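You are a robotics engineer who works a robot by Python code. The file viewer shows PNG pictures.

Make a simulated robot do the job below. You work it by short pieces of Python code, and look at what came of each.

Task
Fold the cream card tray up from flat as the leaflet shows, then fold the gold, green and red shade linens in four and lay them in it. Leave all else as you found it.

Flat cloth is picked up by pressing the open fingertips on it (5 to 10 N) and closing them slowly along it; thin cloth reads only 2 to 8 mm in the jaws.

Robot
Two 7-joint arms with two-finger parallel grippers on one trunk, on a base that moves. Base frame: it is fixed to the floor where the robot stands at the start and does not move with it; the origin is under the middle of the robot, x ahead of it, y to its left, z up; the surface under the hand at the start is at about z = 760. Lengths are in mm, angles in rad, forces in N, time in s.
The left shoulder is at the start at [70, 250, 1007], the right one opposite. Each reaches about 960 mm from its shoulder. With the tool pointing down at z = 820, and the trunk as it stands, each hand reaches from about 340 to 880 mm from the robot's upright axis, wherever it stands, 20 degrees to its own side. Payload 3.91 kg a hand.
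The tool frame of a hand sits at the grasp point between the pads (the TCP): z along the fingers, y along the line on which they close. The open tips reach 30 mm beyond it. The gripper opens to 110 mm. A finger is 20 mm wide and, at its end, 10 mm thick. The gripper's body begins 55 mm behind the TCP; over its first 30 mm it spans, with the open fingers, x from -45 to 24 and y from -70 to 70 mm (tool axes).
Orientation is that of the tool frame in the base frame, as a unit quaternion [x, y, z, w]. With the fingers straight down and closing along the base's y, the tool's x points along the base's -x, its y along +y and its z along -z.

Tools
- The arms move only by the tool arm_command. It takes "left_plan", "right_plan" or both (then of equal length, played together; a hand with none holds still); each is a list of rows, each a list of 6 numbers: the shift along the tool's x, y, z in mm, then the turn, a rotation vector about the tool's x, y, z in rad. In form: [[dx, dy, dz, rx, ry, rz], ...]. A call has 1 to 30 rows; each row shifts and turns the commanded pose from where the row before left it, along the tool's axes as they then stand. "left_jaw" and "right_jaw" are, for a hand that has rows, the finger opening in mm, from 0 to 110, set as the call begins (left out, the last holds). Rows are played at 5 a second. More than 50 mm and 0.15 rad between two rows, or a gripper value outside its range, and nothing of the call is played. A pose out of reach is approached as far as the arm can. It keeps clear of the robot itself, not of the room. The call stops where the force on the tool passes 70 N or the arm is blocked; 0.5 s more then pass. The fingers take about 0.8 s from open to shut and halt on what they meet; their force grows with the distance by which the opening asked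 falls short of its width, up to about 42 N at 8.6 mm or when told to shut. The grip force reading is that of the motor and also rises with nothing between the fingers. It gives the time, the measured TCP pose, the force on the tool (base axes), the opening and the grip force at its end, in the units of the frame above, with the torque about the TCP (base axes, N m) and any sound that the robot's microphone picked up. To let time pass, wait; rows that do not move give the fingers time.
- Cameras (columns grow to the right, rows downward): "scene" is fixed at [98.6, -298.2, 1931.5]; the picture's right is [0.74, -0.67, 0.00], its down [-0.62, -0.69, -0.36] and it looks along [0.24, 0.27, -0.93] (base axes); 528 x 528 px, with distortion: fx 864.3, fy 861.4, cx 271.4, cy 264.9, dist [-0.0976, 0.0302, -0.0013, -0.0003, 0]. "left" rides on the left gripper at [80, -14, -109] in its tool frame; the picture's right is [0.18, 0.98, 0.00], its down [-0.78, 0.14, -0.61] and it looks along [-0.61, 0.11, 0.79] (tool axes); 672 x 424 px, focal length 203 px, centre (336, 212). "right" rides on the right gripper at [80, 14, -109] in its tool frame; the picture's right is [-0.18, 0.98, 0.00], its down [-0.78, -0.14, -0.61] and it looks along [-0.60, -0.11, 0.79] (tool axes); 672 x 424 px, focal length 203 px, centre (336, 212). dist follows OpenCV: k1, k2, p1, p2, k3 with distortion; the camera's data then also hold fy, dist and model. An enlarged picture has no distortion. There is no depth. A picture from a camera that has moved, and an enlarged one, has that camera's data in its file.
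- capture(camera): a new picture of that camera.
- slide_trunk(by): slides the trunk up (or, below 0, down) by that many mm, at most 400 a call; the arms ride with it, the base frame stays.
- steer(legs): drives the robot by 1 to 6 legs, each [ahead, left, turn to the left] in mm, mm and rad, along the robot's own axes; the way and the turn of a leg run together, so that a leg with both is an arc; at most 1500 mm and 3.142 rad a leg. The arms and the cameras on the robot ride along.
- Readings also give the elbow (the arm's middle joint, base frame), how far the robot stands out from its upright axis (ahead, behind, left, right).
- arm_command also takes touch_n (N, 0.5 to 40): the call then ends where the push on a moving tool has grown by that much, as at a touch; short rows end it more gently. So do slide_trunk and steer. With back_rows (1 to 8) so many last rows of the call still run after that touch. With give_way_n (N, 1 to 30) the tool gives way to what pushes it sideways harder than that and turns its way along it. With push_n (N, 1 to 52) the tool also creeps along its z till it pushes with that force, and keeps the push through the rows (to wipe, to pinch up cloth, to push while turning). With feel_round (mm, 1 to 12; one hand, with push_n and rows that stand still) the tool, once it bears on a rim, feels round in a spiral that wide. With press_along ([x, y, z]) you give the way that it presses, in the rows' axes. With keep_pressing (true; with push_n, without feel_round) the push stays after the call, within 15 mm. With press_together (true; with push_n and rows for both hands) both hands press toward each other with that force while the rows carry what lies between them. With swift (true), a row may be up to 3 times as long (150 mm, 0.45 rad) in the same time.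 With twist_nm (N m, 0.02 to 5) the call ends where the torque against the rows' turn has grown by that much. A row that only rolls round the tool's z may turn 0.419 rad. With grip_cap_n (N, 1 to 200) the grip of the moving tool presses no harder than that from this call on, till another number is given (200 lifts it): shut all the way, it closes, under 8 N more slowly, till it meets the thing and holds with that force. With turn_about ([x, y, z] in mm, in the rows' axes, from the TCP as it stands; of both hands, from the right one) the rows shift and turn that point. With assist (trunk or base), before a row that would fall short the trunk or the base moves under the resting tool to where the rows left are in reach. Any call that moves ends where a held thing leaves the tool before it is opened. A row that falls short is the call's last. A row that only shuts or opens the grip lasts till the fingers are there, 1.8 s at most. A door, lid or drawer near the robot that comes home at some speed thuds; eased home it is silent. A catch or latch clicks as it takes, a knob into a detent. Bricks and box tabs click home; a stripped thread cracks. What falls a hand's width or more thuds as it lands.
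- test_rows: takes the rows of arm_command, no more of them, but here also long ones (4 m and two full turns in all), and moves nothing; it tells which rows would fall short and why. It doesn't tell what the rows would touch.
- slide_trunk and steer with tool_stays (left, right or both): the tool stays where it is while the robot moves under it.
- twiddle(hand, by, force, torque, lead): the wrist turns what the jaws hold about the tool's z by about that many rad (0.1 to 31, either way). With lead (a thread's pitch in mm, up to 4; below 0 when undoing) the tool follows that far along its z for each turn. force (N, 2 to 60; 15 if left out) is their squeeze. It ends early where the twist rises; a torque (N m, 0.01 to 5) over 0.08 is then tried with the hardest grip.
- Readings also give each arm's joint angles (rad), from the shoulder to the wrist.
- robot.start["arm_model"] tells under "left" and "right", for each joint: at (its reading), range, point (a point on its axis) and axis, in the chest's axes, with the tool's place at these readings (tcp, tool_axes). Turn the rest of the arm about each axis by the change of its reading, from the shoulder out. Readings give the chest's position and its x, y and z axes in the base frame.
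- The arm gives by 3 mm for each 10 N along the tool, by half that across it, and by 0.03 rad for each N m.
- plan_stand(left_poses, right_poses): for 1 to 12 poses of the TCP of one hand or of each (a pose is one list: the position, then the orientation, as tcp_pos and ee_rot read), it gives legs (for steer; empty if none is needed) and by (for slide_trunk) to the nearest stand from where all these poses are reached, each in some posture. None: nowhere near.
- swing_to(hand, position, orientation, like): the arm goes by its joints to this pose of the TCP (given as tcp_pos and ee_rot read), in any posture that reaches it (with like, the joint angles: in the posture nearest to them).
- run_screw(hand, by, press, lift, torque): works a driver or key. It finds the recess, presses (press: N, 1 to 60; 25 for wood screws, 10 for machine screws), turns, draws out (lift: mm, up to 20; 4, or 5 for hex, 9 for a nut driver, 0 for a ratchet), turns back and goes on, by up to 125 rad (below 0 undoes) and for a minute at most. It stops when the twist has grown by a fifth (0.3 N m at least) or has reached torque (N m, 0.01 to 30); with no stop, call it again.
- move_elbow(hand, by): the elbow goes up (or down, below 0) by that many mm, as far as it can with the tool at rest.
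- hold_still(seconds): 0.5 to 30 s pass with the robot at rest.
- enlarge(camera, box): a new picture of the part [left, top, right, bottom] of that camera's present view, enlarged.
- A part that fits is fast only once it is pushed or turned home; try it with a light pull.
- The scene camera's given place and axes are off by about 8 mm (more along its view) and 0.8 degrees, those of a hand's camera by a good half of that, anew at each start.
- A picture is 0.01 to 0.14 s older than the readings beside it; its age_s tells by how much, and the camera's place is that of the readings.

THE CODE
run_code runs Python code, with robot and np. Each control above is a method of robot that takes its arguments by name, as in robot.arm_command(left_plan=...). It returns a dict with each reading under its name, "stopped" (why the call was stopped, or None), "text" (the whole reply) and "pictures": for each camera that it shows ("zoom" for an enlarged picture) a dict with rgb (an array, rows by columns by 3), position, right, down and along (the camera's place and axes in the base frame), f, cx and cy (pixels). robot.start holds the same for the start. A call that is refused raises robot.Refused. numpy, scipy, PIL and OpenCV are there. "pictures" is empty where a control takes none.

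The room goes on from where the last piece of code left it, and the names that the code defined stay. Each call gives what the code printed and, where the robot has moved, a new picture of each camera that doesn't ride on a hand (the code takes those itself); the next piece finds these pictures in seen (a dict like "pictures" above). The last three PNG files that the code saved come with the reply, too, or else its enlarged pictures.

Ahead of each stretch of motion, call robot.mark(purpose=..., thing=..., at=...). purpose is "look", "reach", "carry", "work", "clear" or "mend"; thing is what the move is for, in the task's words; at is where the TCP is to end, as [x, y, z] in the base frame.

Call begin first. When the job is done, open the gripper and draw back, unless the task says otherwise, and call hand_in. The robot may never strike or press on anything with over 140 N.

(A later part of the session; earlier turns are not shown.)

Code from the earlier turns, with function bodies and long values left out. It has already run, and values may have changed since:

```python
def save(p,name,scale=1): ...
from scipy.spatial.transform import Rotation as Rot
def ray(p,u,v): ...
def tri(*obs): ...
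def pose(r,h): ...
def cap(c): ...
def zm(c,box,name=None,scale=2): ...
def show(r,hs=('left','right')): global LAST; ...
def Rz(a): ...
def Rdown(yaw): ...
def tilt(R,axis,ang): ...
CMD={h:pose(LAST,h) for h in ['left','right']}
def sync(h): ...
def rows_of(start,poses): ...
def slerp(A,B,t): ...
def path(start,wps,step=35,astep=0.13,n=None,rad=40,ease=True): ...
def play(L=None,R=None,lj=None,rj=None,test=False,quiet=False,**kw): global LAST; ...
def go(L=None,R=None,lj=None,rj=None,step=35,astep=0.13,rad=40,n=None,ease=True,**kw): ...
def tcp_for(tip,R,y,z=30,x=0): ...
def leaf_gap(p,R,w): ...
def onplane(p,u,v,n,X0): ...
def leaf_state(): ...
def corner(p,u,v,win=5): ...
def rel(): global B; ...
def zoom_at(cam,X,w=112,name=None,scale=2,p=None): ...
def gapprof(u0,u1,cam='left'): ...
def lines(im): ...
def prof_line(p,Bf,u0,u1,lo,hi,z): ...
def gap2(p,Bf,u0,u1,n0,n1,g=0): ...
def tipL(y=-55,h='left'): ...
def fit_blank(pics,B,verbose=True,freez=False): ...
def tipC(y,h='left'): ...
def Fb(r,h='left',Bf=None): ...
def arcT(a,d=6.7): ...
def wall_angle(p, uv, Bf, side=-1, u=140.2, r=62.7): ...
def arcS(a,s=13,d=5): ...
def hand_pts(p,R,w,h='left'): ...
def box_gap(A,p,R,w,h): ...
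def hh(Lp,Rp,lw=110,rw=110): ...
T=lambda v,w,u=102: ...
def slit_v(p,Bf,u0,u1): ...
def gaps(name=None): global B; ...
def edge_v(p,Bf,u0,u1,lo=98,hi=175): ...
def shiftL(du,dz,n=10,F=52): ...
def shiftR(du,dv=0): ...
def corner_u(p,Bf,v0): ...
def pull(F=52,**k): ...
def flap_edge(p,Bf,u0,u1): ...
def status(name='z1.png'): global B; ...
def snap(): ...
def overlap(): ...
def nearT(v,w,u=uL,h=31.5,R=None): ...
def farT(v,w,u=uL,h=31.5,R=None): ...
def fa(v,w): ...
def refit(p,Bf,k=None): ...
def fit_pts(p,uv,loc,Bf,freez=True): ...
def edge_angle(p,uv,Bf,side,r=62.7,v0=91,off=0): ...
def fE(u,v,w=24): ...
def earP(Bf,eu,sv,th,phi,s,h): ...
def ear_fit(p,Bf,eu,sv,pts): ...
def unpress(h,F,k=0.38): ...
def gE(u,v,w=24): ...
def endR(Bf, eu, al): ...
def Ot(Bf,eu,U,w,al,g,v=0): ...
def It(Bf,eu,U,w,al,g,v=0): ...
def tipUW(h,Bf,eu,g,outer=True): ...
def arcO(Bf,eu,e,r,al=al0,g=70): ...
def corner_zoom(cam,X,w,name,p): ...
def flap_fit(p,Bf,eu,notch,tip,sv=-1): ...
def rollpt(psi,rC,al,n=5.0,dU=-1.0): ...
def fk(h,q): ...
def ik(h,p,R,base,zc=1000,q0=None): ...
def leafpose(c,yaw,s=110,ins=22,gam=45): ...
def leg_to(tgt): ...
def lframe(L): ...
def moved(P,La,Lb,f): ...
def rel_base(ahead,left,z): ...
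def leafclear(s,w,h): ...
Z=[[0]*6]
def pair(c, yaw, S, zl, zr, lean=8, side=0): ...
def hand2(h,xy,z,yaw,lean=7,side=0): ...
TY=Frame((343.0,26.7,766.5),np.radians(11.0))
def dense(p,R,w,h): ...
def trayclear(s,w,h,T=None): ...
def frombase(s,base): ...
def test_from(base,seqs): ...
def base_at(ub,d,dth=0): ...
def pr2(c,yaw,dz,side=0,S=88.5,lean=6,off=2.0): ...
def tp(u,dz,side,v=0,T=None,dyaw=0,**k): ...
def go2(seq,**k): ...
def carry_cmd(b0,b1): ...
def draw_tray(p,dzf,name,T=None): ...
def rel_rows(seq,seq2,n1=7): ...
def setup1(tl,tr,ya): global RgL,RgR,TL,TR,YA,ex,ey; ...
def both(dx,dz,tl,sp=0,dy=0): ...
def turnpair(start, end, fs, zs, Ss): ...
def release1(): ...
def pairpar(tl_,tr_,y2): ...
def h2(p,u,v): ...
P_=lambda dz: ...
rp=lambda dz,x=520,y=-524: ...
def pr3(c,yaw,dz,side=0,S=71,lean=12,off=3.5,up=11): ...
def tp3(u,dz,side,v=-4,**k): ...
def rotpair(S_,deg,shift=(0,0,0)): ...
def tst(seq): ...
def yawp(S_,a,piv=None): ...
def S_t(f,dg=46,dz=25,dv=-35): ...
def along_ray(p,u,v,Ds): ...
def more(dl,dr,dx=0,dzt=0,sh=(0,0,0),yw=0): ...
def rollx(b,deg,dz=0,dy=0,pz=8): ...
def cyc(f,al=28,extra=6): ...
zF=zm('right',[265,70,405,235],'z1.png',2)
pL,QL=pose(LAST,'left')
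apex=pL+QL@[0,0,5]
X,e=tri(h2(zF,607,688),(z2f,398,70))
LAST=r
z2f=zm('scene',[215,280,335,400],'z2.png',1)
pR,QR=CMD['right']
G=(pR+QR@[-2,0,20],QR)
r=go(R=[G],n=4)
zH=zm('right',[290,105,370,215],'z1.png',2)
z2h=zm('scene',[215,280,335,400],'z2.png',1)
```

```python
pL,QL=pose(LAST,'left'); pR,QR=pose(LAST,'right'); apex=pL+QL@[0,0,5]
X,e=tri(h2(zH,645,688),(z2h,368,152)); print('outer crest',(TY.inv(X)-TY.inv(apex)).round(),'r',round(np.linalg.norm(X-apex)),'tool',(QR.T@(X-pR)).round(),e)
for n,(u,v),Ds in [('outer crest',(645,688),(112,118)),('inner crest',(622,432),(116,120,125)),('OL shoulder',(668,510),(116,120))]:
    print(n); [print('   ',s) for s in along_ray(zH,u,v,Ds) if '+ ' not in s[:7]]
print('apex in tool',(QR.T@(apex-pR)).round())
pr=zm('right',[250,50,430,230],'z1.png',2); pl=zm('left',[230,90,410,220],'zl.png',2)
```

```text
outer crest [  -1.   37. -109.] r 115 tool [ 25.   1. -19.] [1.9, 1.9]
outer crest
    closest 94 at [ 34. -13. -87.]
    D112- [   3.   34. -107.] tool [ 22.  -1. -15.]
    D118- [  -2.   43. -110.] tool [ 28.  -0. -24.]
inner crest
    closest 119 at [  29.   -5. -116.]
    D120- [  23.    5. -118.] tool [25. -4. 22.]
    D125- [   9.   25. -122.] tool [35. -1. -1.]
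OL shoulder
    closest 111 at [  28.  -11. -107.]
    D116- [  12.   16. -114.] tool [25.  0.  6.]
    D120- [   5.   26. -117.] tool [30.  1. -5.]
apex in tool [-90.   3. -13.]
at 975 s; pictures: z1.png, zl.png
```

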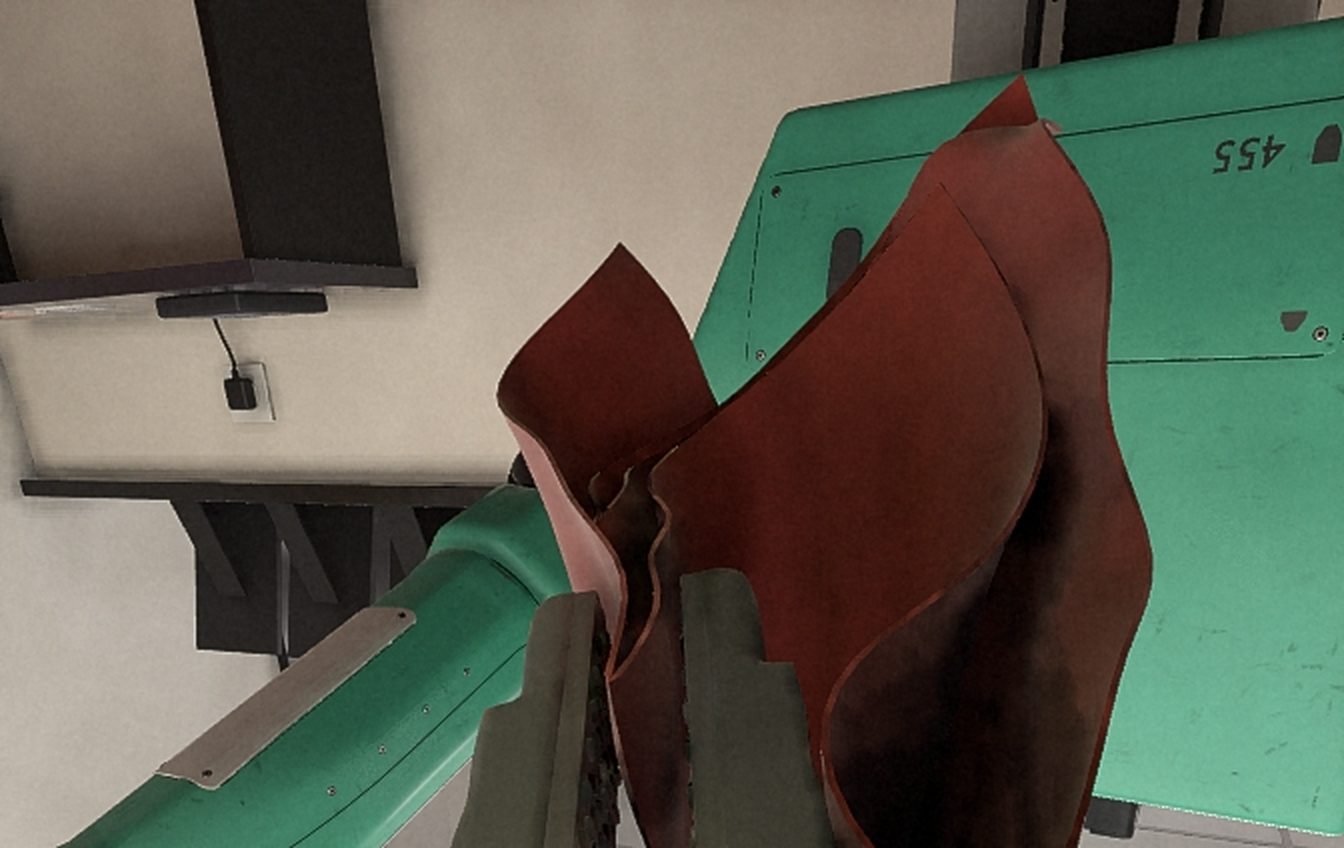

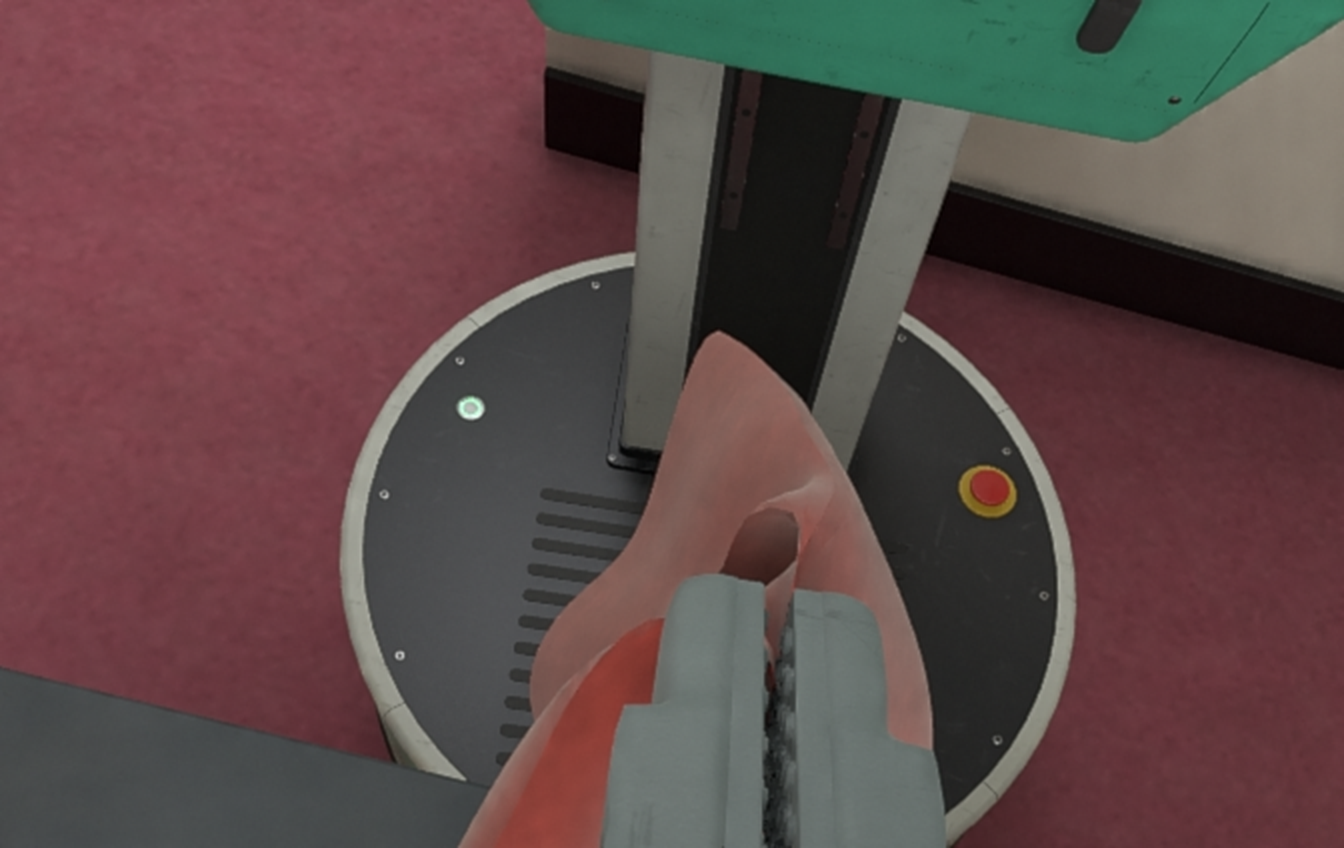

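```python
S4=(CMD['left'],CMD['right'])
def back(f):
    a,b=rotpair((S4[0],rollx(S4[1],-28*min(1,1.3*f),dy=-3*f)),-72*f,np.array([0,0,-48*f])+TY.v*22*f+TY.u*(-10*f)); return a,b
seqB=[back(f) for f in (0.25,0.5,0.75,1)]
a,b=seqB[-1]
ta,tb=a[0]+a[1]@[0,0,30],b[0]+b[1]@[0,0,30]
print(TY.inv(ta).round(),TY.inv(tb).round(),(a[1][:,2]@np.array([TY.u,TY.v]).T).round(2),(b[1][:,2]@np.array([TY.u,TY.v]).T).round(2),[hh(x,y,3,3) for x,y in seqB],tst(seqB))
def mkpair(SL,yaw0):
    ta,tb=SL[0][0]+SL[0][1]@[0,0,30],SL[1][0]+SL[1][1]@[0,0,30]
    piv=(ta+tb)/2; piv[2]=min(ta[2]+4.3,tb[2]); e0=np.array([np.cos(yaw0),np.sin(yaw0),0])
    def f(c,yaw,dz,side=0):
        M=Rz(yaw-yaw0)@Rot.from_rotvec(-e0*np.radians(side)).as_matrix(); o_=np.array([c[0],c[1],766.7+dz])
        return tuple((o_+M@(p-piv),M@R) for p,R in SL)
    return f
pq=mkpair(seqB[-1],TY.a)
LAST['robot x, y, heading']
YB=0.036
layT=[pq((395,-545),YB,135,0),pq((395,-545),YB,100,6),pq((394,-500),YB,58,24),pq((393,-455),YB,22,34),pq((392,-432),YB,13,36)]
print([hh(x,y,20,20) for x,y in layT],[round(min(hand_pts(*x,20,'left')[:,2].min()-762.3,hand_pts(*y,20,'right')[:,2].min()-766.7)) for x,y in layT])
print(layT[-1][0][1][:,2].round(2))
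b0=(-195.0,-446.7,0.036)
L=[a for a,b in seqB]+[frombase(a,b0) for a,b in layT]; R=[b for a,b in seqB]+[frombase(b,b0) for a,b in layT]
print(robot.test_rows(left_plan=rows_of(CMD['left'],L),right_plan=rows_of(CMD['right'],R))['text'])
print(leg_to(b0),[np.round(frombase(s,b0)[0]) for s in layT[0]],[np.round(s[0]) for s in seqB[-1]])
```

```text
[-97. -52. 207.] [-82.  30. 190.] [0.   0.24] [ 0.   -0.03] [17, 18, 18, 18] (12, 'every row is in reach')
[18, 18, 18, 18, 18] [135, 98, 48, 8, -2]
[ 0.26 -0.56 -0.78]
every row is in reach
[-40.416259628743, -308.13518920174045, -0.165] [array([ 361., -153.,  947.]), array([ 447., -121.,  932.])] [array([ 304.,  -80., 1003.]), array([390., -48., 987.])]
at 975 s; pictures: scene
```

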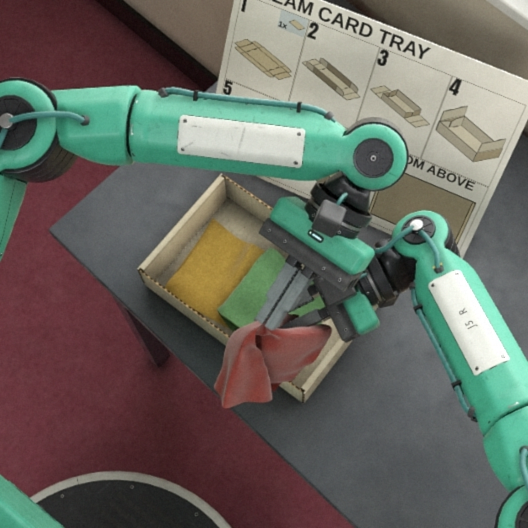

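```python
def back(f):
    a,b=rotpair((S4[0],rollx(S4[1],-28*min(1,1.3*f),dy=5*f)),-72*f,np.array([0,0,-48*f])+TY.v*22*f+TY.u*(-10*f)); return a,b
seqB=[back(f) for f in (0.25,0.5,0.75,1)]
a,b=seqB[-1]; print(TY.inv(a[0]+a[1]@[0,0,30]).round(),TY.inv(b[0]+b[1]@[0,0,30]).round(),[hh(x,y,3,3) for x,y in seqB])
assert tst(seqB)[1].startswith('every')
robot.mark(purpose='mend',thing='red linen: level it',at=[float(x) for x in b[0]])
r=robot.arm_command(right_plan=Z*2,right_jaw=0); LAST=r; show(r,('right',))
r=go2(seqB,rad=15)
zE=zm('right',[270,40,410,220],'z1.png',2)
z2e=zm('scene',[235,235,395,395],'z2.png',2)
```

```text
[-97. -52. 207.] [-89.  30. 187.] [17, 18, 18, 18]
t 976.5 stopped None
  right pos [301.3, -62.5, 952.4] F [1.3, 0.7, -0.3] T [0.02, 0.1, 0.12] w 2.4 gf 21.6 q [1.902, 0.396, -2.096, 1.475, 0.086, 1.597, 1.07]
  {'left_mean force': [0.39, -0.89, -0.56], 'right_mean force': [1.25, 0.66, -0.45], "right joints allow a turn about the tool's z of": [2.269, -4.887]}
t 979.5 stopped None
  left pos [303.4, -79.6, 1002.1] F [0.3, -0.5, -0.1] T [0.06, 0.02, 0.03] w 1.8 gf 20.8 q [2.255, 0.213, -1.824, 1.805, 1.958, -1.332, 1.484]
  right pos [389.2, -56.0, 982.9] F [0.1, 0.1, -0.7] T [-0.01, 0.03, -0.01] w 2.2 gf 21.7 q [2.335, 0.209, -2.224, 1.534, -0.742, 1.285, 0.942]
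  {"left joints allow a turn about the tool's z of": [2.793, -2.094], "right joints allow a turn about the tool's z of": [2.269, -4.189]}
  err left [-0.15  0.69 -0.45] 0.0015
  err right [-1.53 -0.91 -0.11] 0.0037
at 980 s; pictures: scene, z1.png, z2.png
```

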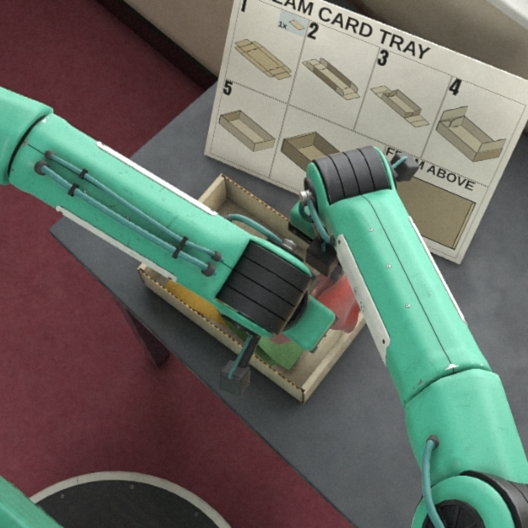

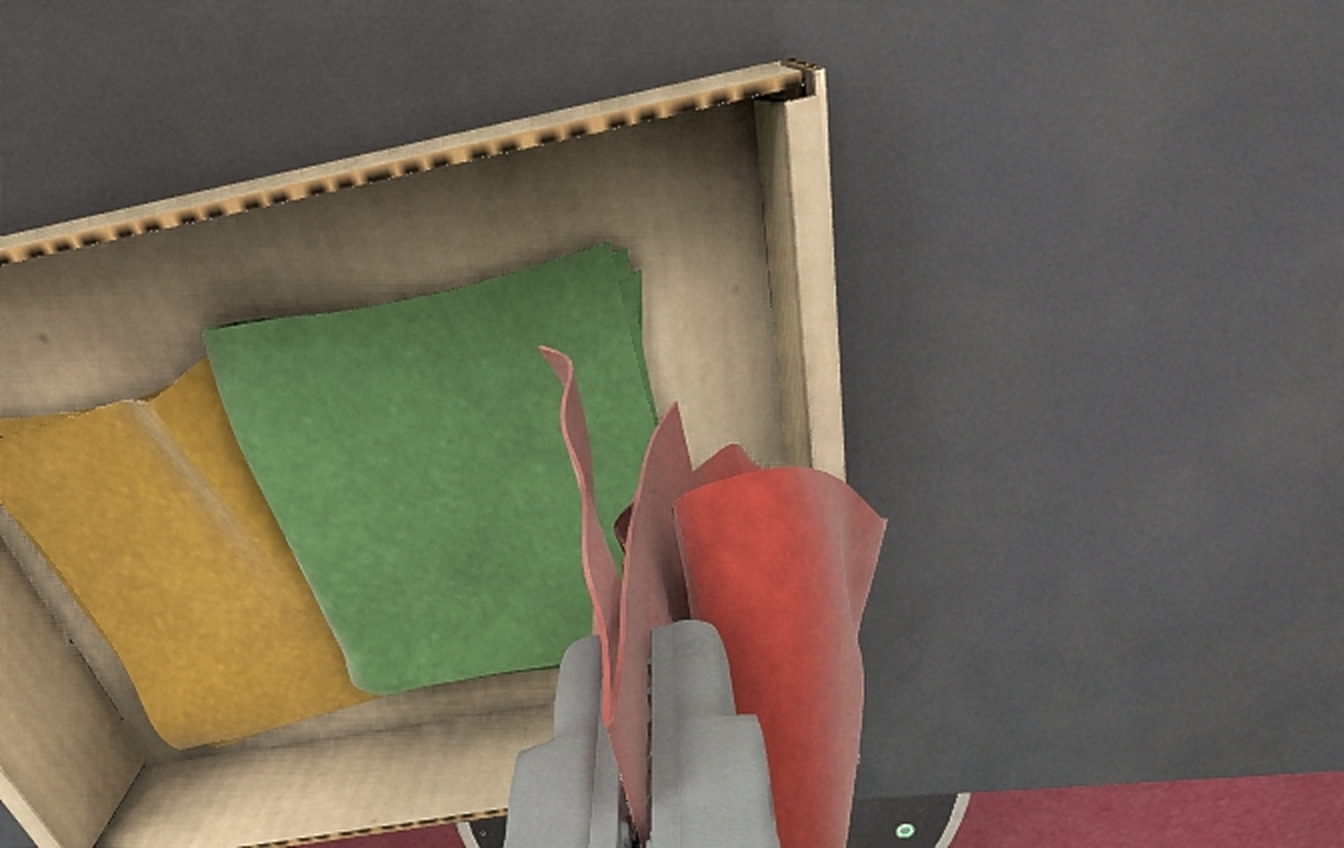

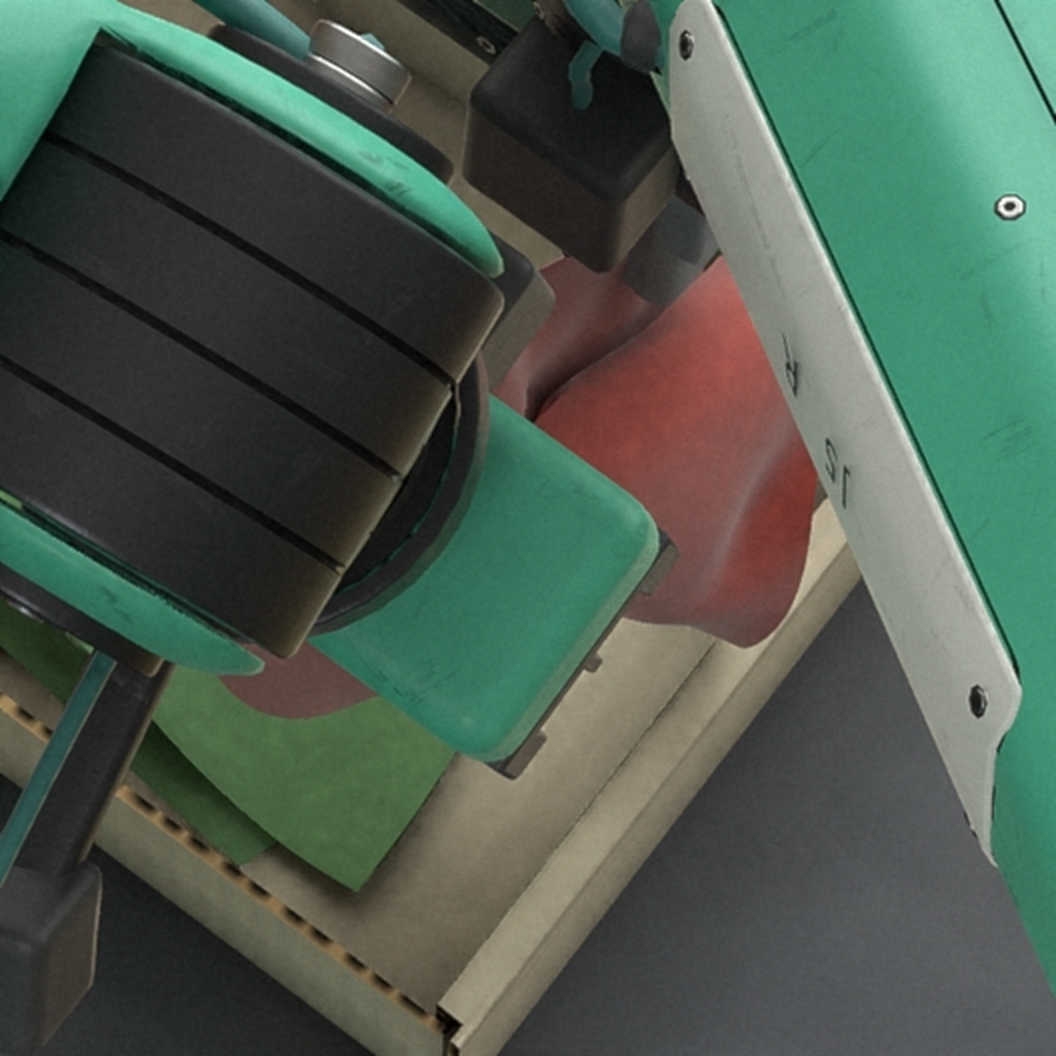

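```python
pq=mkpair((CMD['left'],CMD['right']),TY.a)
hi=pq((392,-470),YB,262,0)
hiB=tuple(frombase(s,b0) for s in hi)
print([np.round(s[0]) for s in hiB],tst([hiB]),leafclear(hiB[1],3,'right'))
# left hand's way back after letting go
Lb=(hi[0][0]+np.array([-95,55,-30]),tilt(hi[0][1],np.array([0,1.,0]),-np.radians(20)))
print(Lb[1][:,2].round(2),hh(Lb,hi[1],60,3))
L=[hiB[0],frombase(Lb,b0)]; R=[hiB[1]]*2
tx=robot.test_rows(left_plan=rows_of(CMD['left'],L),right_plan=rows_of(CMD['right'],R))['text']; print(tx)
assert tx.startswith('every')
robot.mark(purpose='mend',thing='red linen: take it to the free table to fold it afresh',at=[float(x) for x in hi[1][0]])
r=go2([hiB],quiet=True)
r=robot.steer(legs=[leg_to(b0)]); LAST=r; sync('left'); sync('right'); show(r,('left','right')); print(r['robot x, y, heading'])
```

```text
[array([ 345.,  -76., 1078.]), array([ 432.,  -50., 1059.])] (4, 'every row is in reach') 202
[ 0.56  0.01 -0.83] 131
every row is in reach
t 983.6 stopped None
  left pos [342.2, -475.3, 1077.9] F [0.3, -0.9, -0.2] T [0.1, 0.03, 0.05] w 1.8 gf 21.0 q [2.293, 0.182, -1.78, 1.573, 2.037, -1.464, 1.318]
  right pos [431.3, -464.8, 1057.6] F [0.1, -0.1, -0.9] T [0.03, 0.02, 0.01] w 2.2 gf 21.2 q [2.342, 0.168, -2.192, 1.274, -0.688, 1.484, 0.806]
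[-194.6, -445.0, 0.031]
at 984 s; pictures: scene
```

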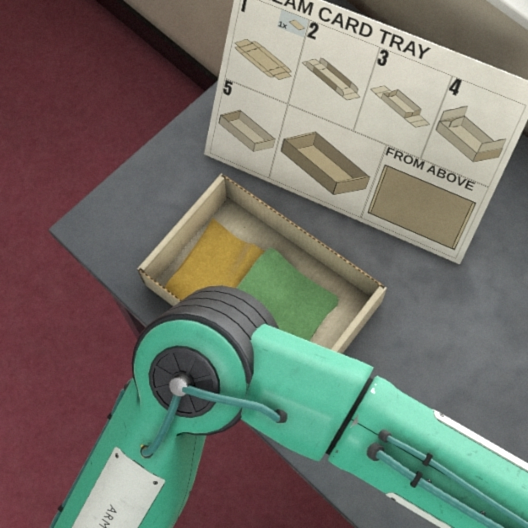

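```python
robot.mark(purpose='mend',thing='red linen: let it fall open',at=[float(x) for x in Lb[0]])
c0_=CMD['left']
rows=[c0_]+path(c0_,[(c0_[0]+np.array([-35,8,8]),c0_[1]),Lb],30,0.12)
r=play(L=rows,lj=60)
robot.hold_still(seconds=1.0)
pl=cap('left'); pr=cap('right'); save(pl,'l.png',2); save(pr,'r.png',2)
```

```text
t 986.6 stopped None
  left pos [248.6, -420.8, 1049.0] F [0.2, -0.6, 0.3] T [0.07, 0.04, 0.07] w 59.6 gf 0.0 q [2.471, 0.346, -1.812, 2.128, 1.747, -1.293, 1.733]
  {"left joints allow a turn about the tool's z of": [4.712, -1.396]}
  err left [-0.28 -0.01  0.78] 0.0046
at 988 s; pictures: scene, l.png, r.png
```

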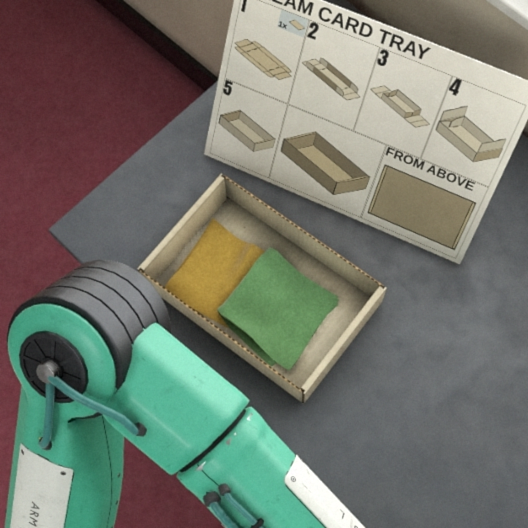

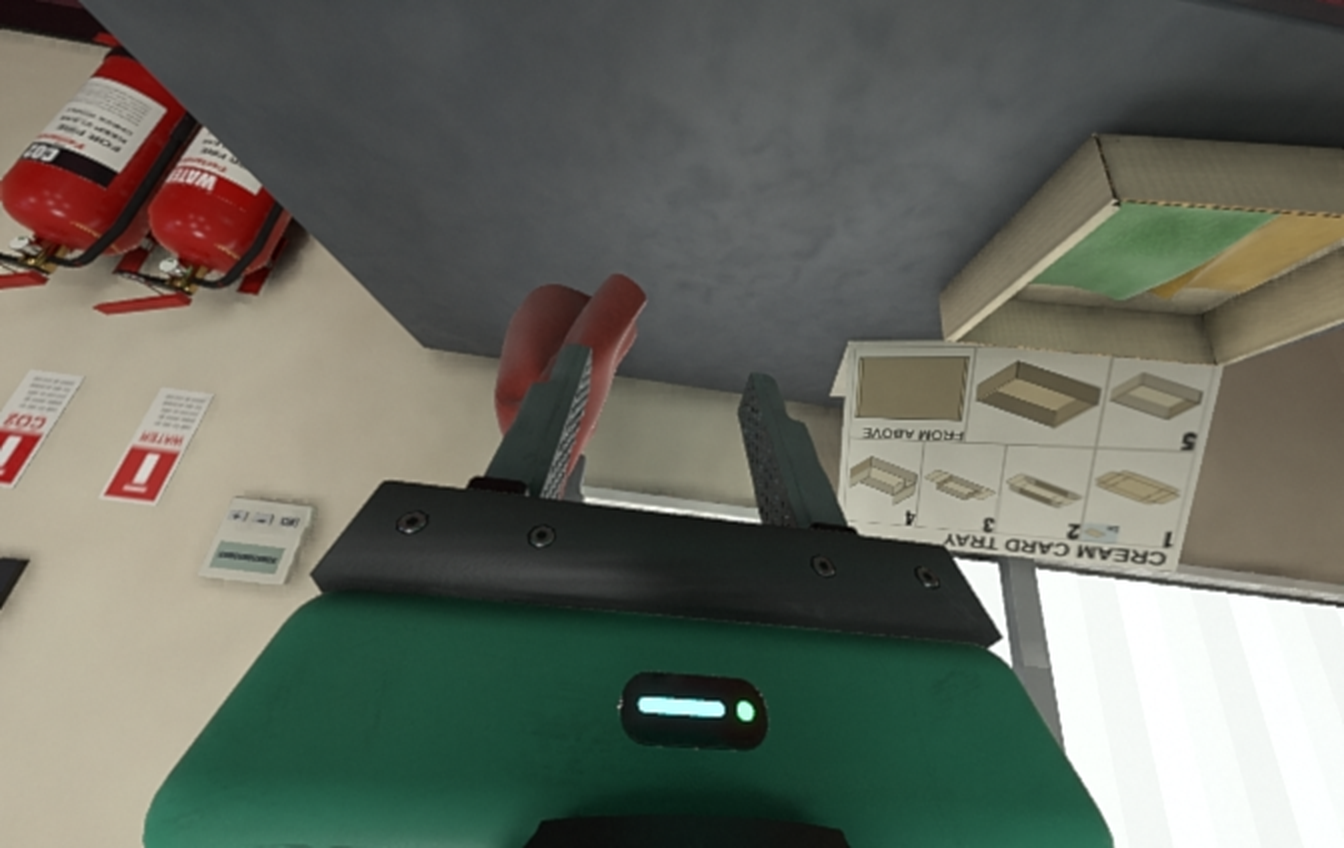

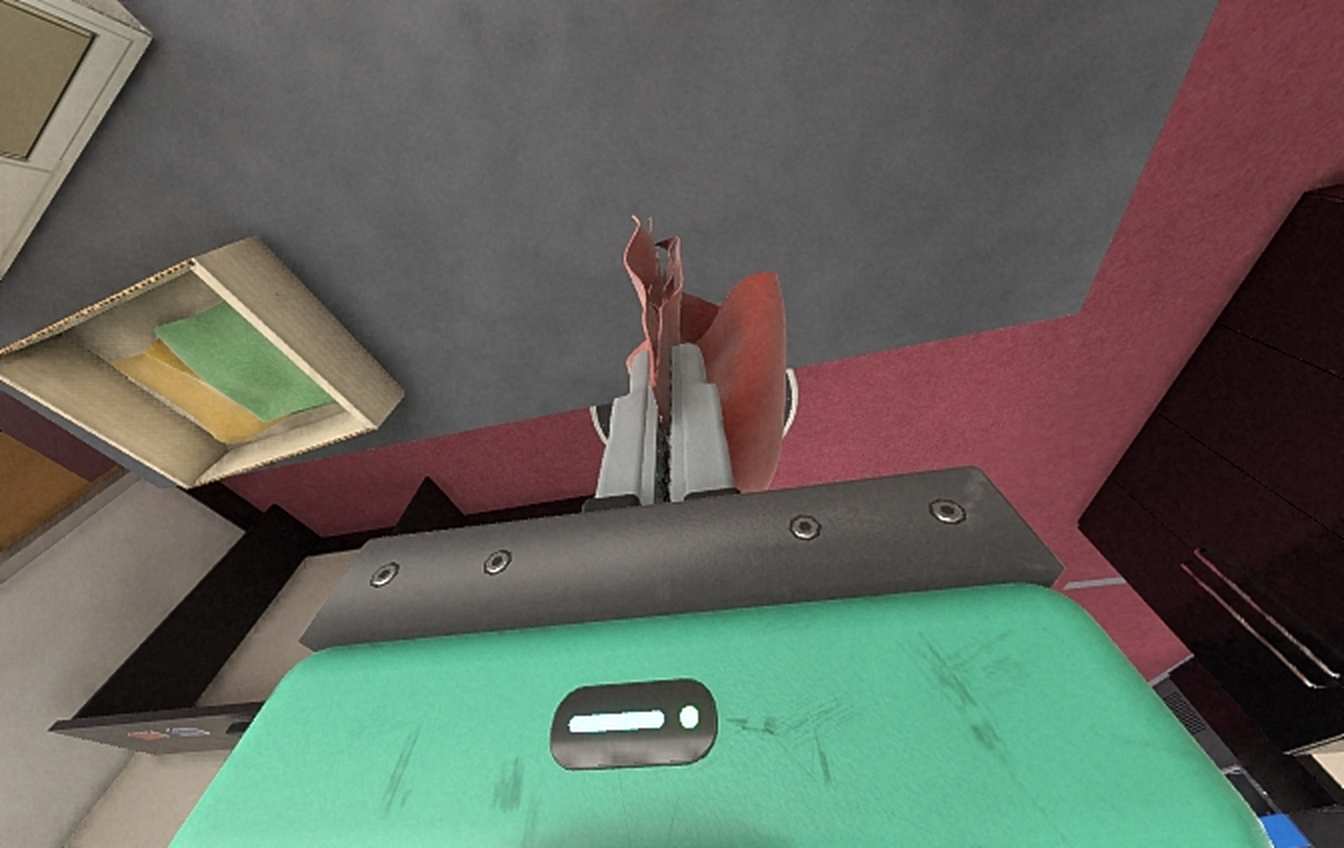

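```python
zI=zm('right',[290,95,400,205],'z1.png',2)
zl=zm('left',[215,120,355,260],'zl.png',2)
print(LAST['right_grip_width'] if 'right_grip_width' in LAST else None)
```

```text
2.2
at 988 s; pictures: z1.png, zl.png
```

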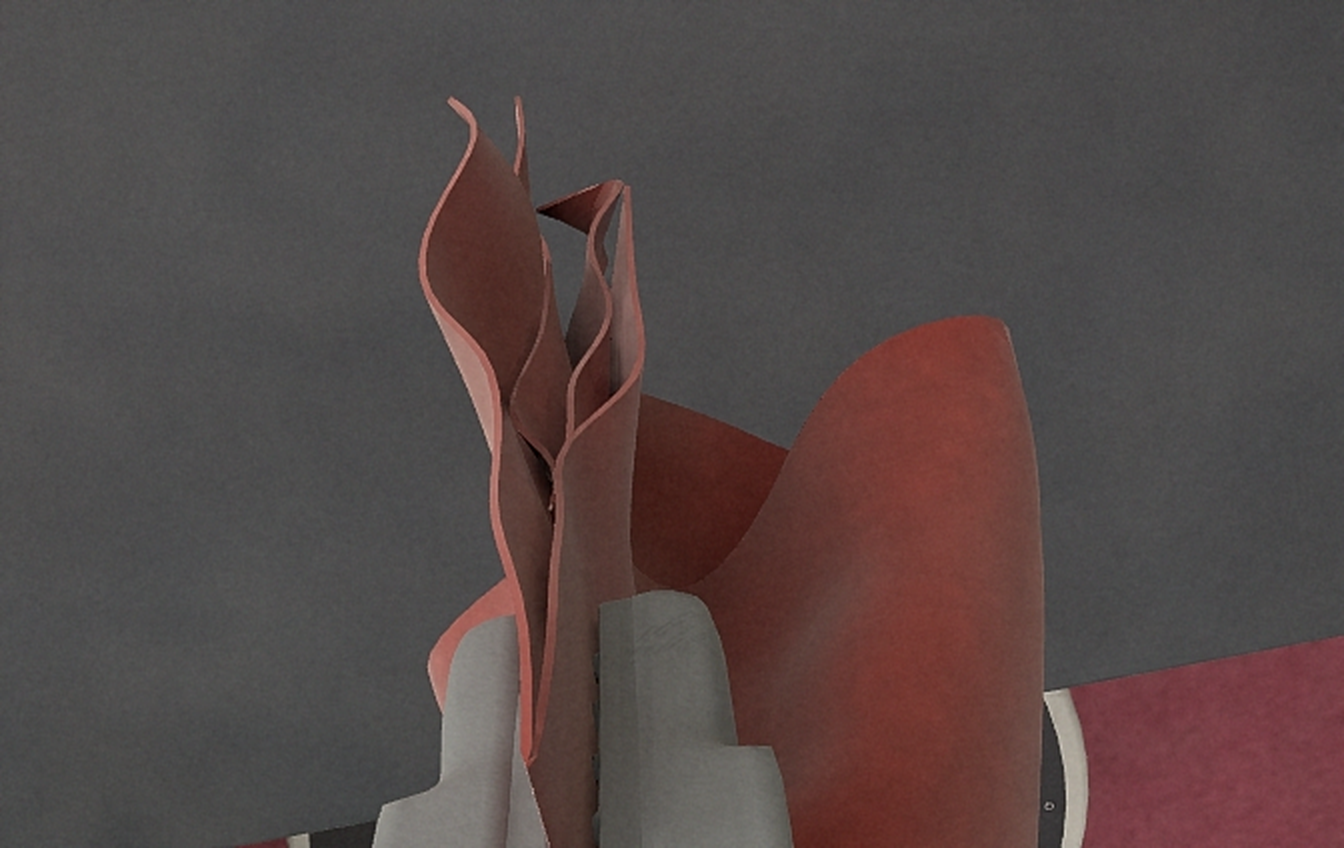

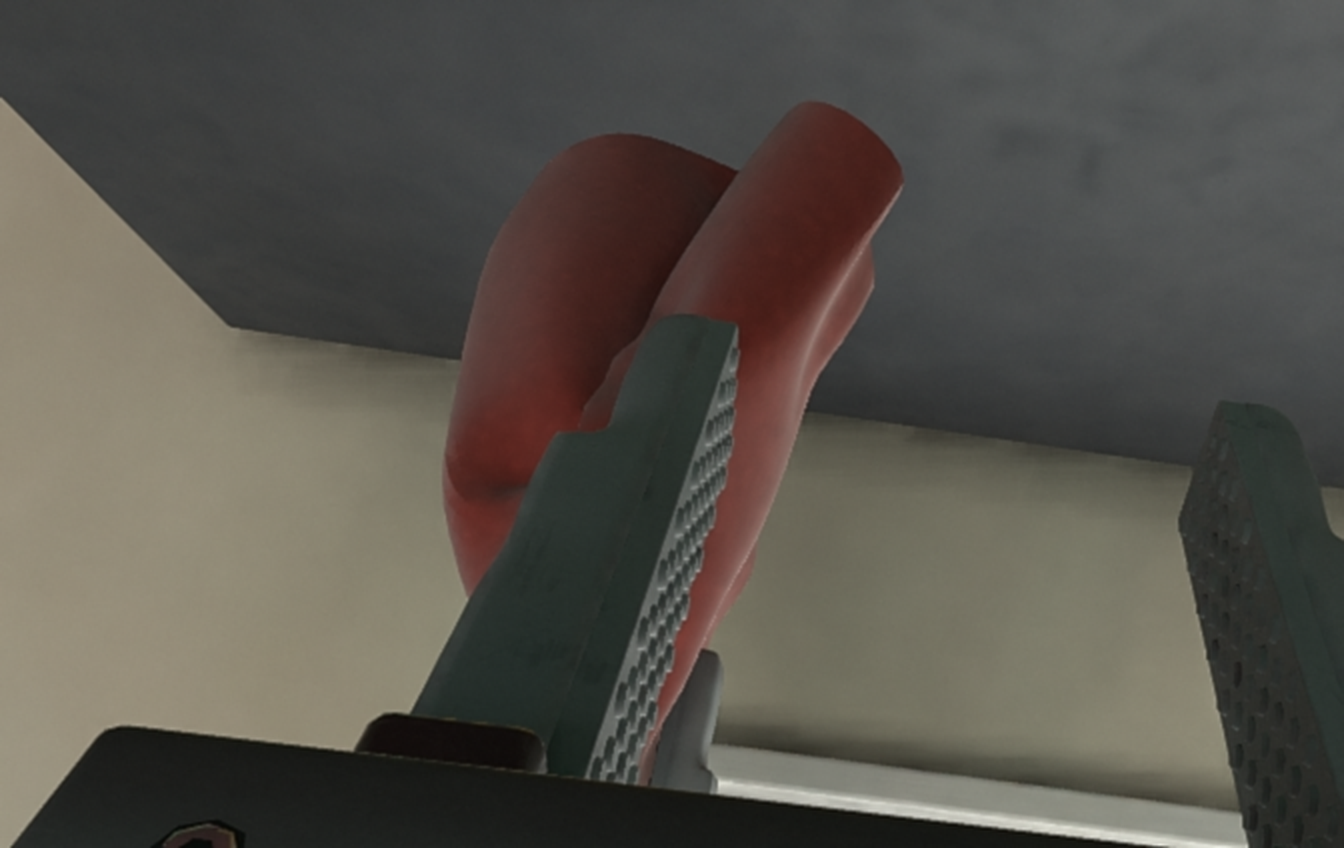

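```python
pR,QR=pose(LAST,'right')
for n,(u,v) in [('OL',(450,98)),('IL',(518,96)),('OR',(627,186)),('IR',(537,209)),('OLbulge',(422,260))]:
    o_,d=ray(*h2(zI,u,v)); ce=pR+QR@[25,0,-19]
    out=[]
    for D in (110,124,140):
        t0=(ce-o_)@d; h=np.linalg.norm(o_+t0*d-ce); X=o_+(t0+np.sqrt(max(D*D-h*h,0)))*d; out.append((QR.T@(X-pR)).round().tolist())
    print(n,out)
ex=np.array([np.cos(YB),np.sin(YB),0]); ey=np.array([-np.sin(YB),np.cos(YB),0]); ez=np.array([0,0,1.])
def Lh(lean,yaw=0): return Rz(yaw)@tilt(Rdown(YB-np.pi/2),ex,-np.radians(lean))
print(Lh(60)[:,2].round(2),Lh(60)[:,0].round(2))
for yw in (0,0.25):
  Rp=(np.array([420,-520,1050.]),Rz(yw)@Rdown(YB-np.pi/2))
  OLp=Rp[0]+Rp[1]@[50,-15,100]
  for ln in (55,65):
    Q=Lh(ln,yw); pre=(OLp-Q[:,2]*85,Q); G=(OLp-Q[:,2]*5,Q)
    mid=(np.array([310,-330,1040.]),slerp(CMD['left'][1],Q,0.55))
    n,tx=tst([(mid,(0.5*(CMD['right'][0]+Rp[0]),slerp(CMD['right'][1],Rp[1],0.5))),(pre,Rp),(G,Rp)])
    print(yw,ln,OLp.round(),hh(G,Rp,24,3),n,tx[:300])
```

```text
OL [[45.0, -10.0, 89.0], [43.0, -11.0, 103.0], [40.0, -13.0, 120.0]]
IL [[44.0, -2.0, 89.0], [42.0, -3.0, 104.0], [39.0, -5.0, 120.0]]
OR [[32.0, 8.0, 90.0], [29.0, 8.0, 105.0], [25.0, 8.0, 121.0]]
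IR [[32.0, -3.0, 91.0], [28.0, -4.0, 105.0], [24.0, -5.0, 121.0]]
OLbulge [[29.0, -17.0, 90.0], [25.0, -19.0, 103.0], [21.0, -22.0, 119.0]]
[ 0.03 -0.87 -0.5 ] [-0.02  0.5  -0.87]
0 55 [ 403. -471.  950.] 59 16 every row is in reach
0 65 [ 403. -471.  950.] 70 16 every row is in reach
0.25 55 [ 392. -476.  950.] 59 16 every row is in reach
0.25 65 [ 392. -476.  950.] 70 16 every row is in reach
at 988 s; pictures: scene
```

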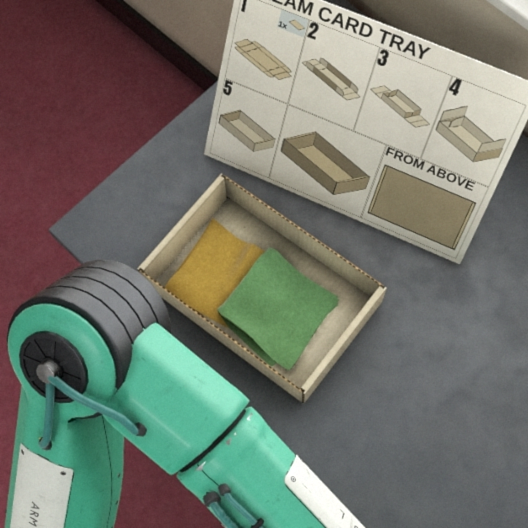

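```python
Rp=(np.array([420,-520,1050.]),tilt(Rdown(YB-np.pi/2),ex,np.radians(16)))
print(Rp[1][:,2].round(2))
OLp=Rp[0]+Rp[1]@[32,-15,90]
Q=Lh(72); pre=(OLp-Q[:,2]*85,Q); G=(OLp-Q[:,2]*5,Q)
mid=(np.array([300,-335,1035.]),slerp(CMD['left'][1],Q,0.55))
seq=[(mid,(0.5*(CMD['right'][0]+Rp[0]),slerp(CMD['right'][1],Rp[1],0.55))),(pre,Rp)]
n,tx=tst(seq+[(G,Rp)]); print(OLp.round(),n,tx,hh(G,Rp,24,3),[hh(a,b,60,3) for a,b in seq],trayclear(pre,24,'left'))
assert tx.startswith('every')
robot.mark(purpose='mend',thing='red linen: reach for one corner',at=[float(x) for x in pre[0]])
r=go2(seq,lj=26)
robot.hold_still(seconds=0.5)
zI=zm('right',[290,95,400,225],'z1.png',2)
zl=zm('left',[250,100,420,260],'zl.png',2)
```

```text
[-0.01  0.28 -0.96]
[ 403. -465.  972.] 16 every row is in reach 51 [130, 90] [399, 155, 166, 178]
t 991.6 stopped None
  left pos [400.6, -384.1, 998.3] F [0.1, -1.4, -0.1] T [0.0, -0.04, 0.05] w 25.6 gf 0.1 q [1.508, 0.756, -1.344, 1.745, 2.414, -0.764, -0.901]
  right pos [420.5, -520.4, 1050.5] F [0.1, 0.2, -1.3] T [0.03, 0.02, -0.01] w 2.2 gf 21.2 q [2.168, 0.52, -1.866, 1.492, -0.894, 1.412, -0.665]
  {"left joints allow a turn about the tool's z of": [2.269, -4.189], "right joints allow a turn about the tool's z of": [4.014, -2.443]}
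  err left [ 0.5   0.12 -0.27] 0.0028
  err right [ 0.5 -0.4  0.5] 0.0025
at 992 s; pictures: scene, z1.png, zl.png
```

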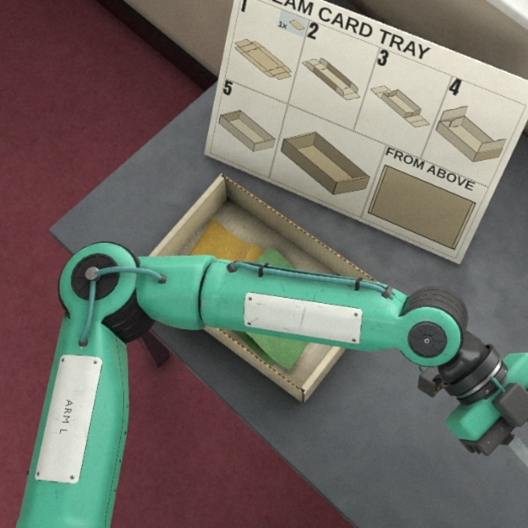

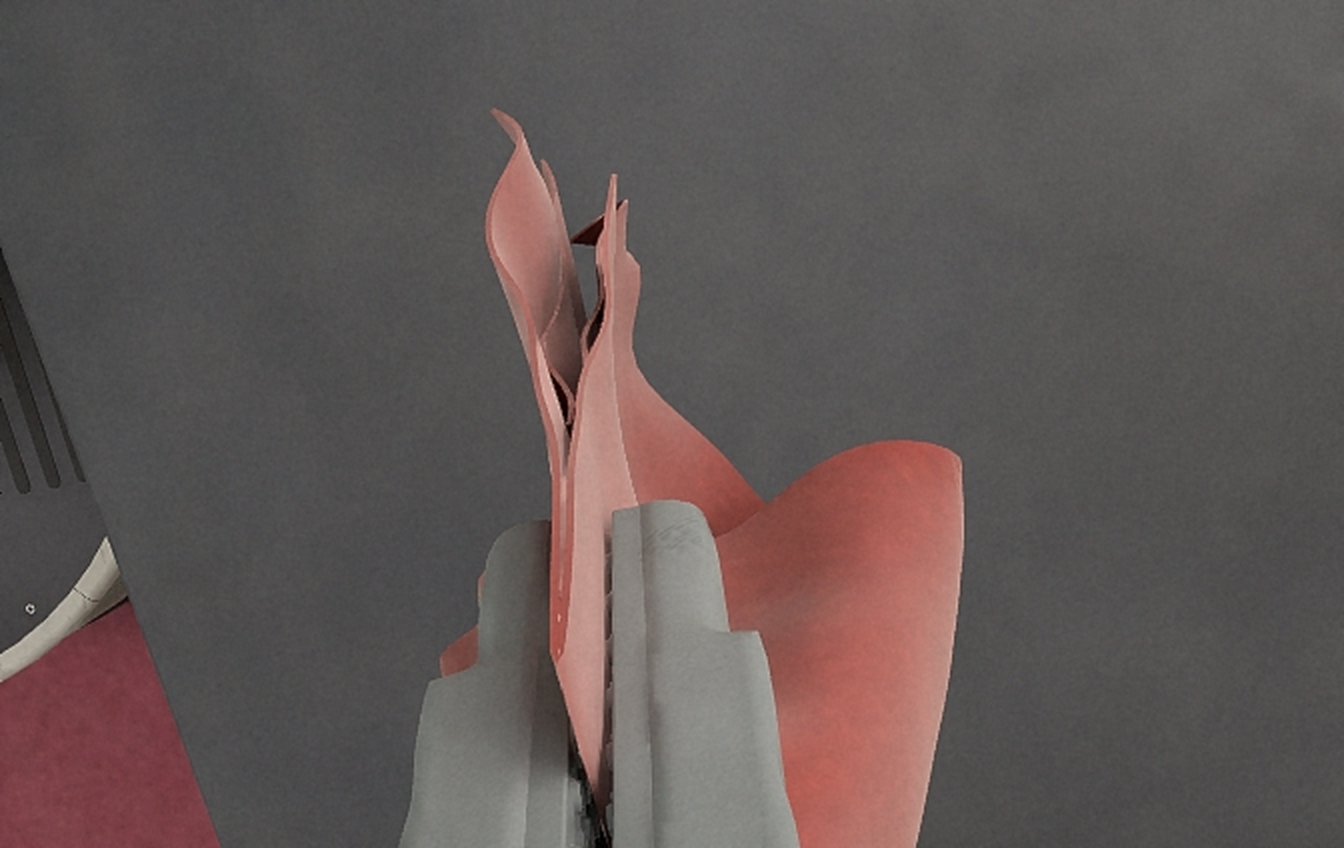

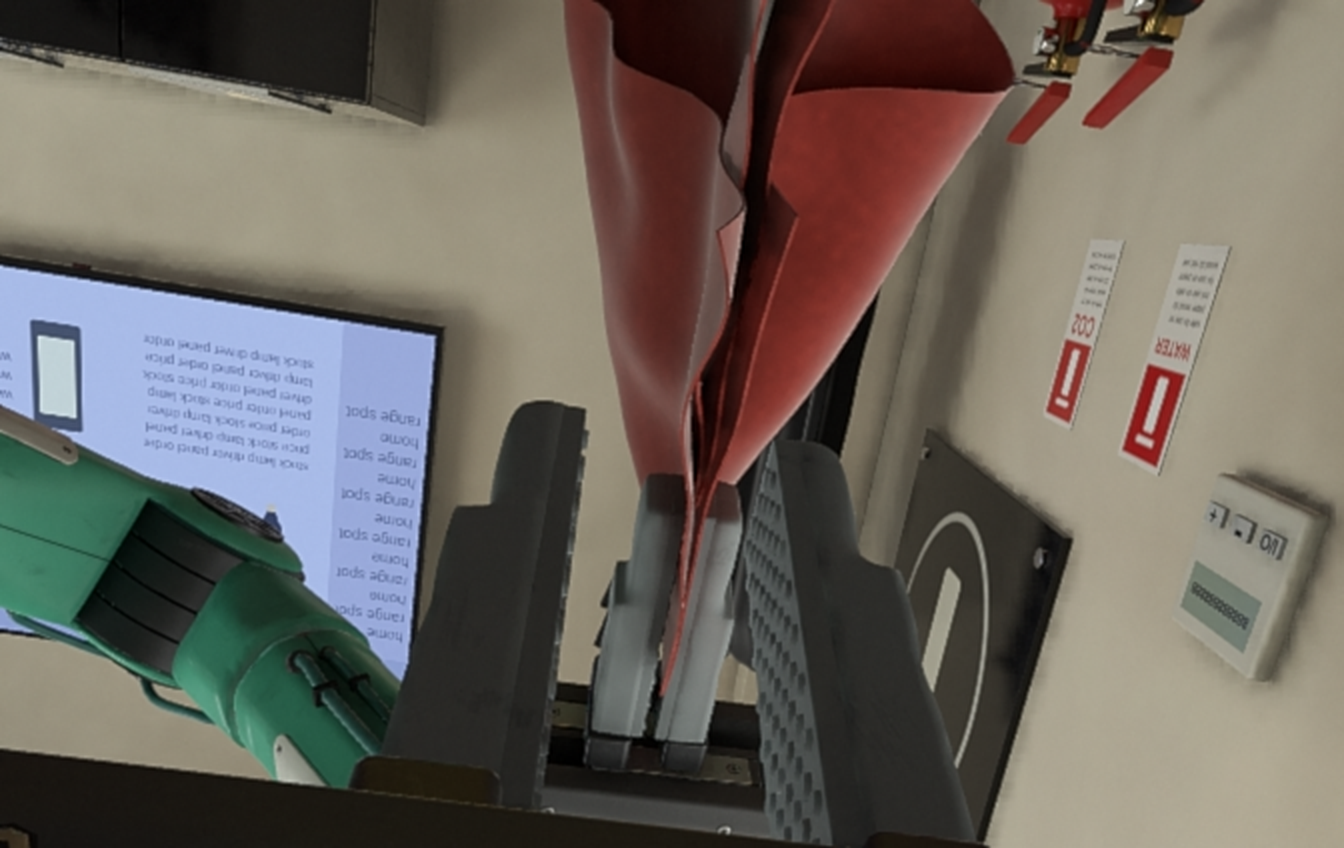

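```python
zl=zm('left',[285,55,405,195],'zl.png',2)
pl=cap('left'); save(pl,'l.png',2)
```

```text
at 992 s; pictures: zl.png, l.png
```

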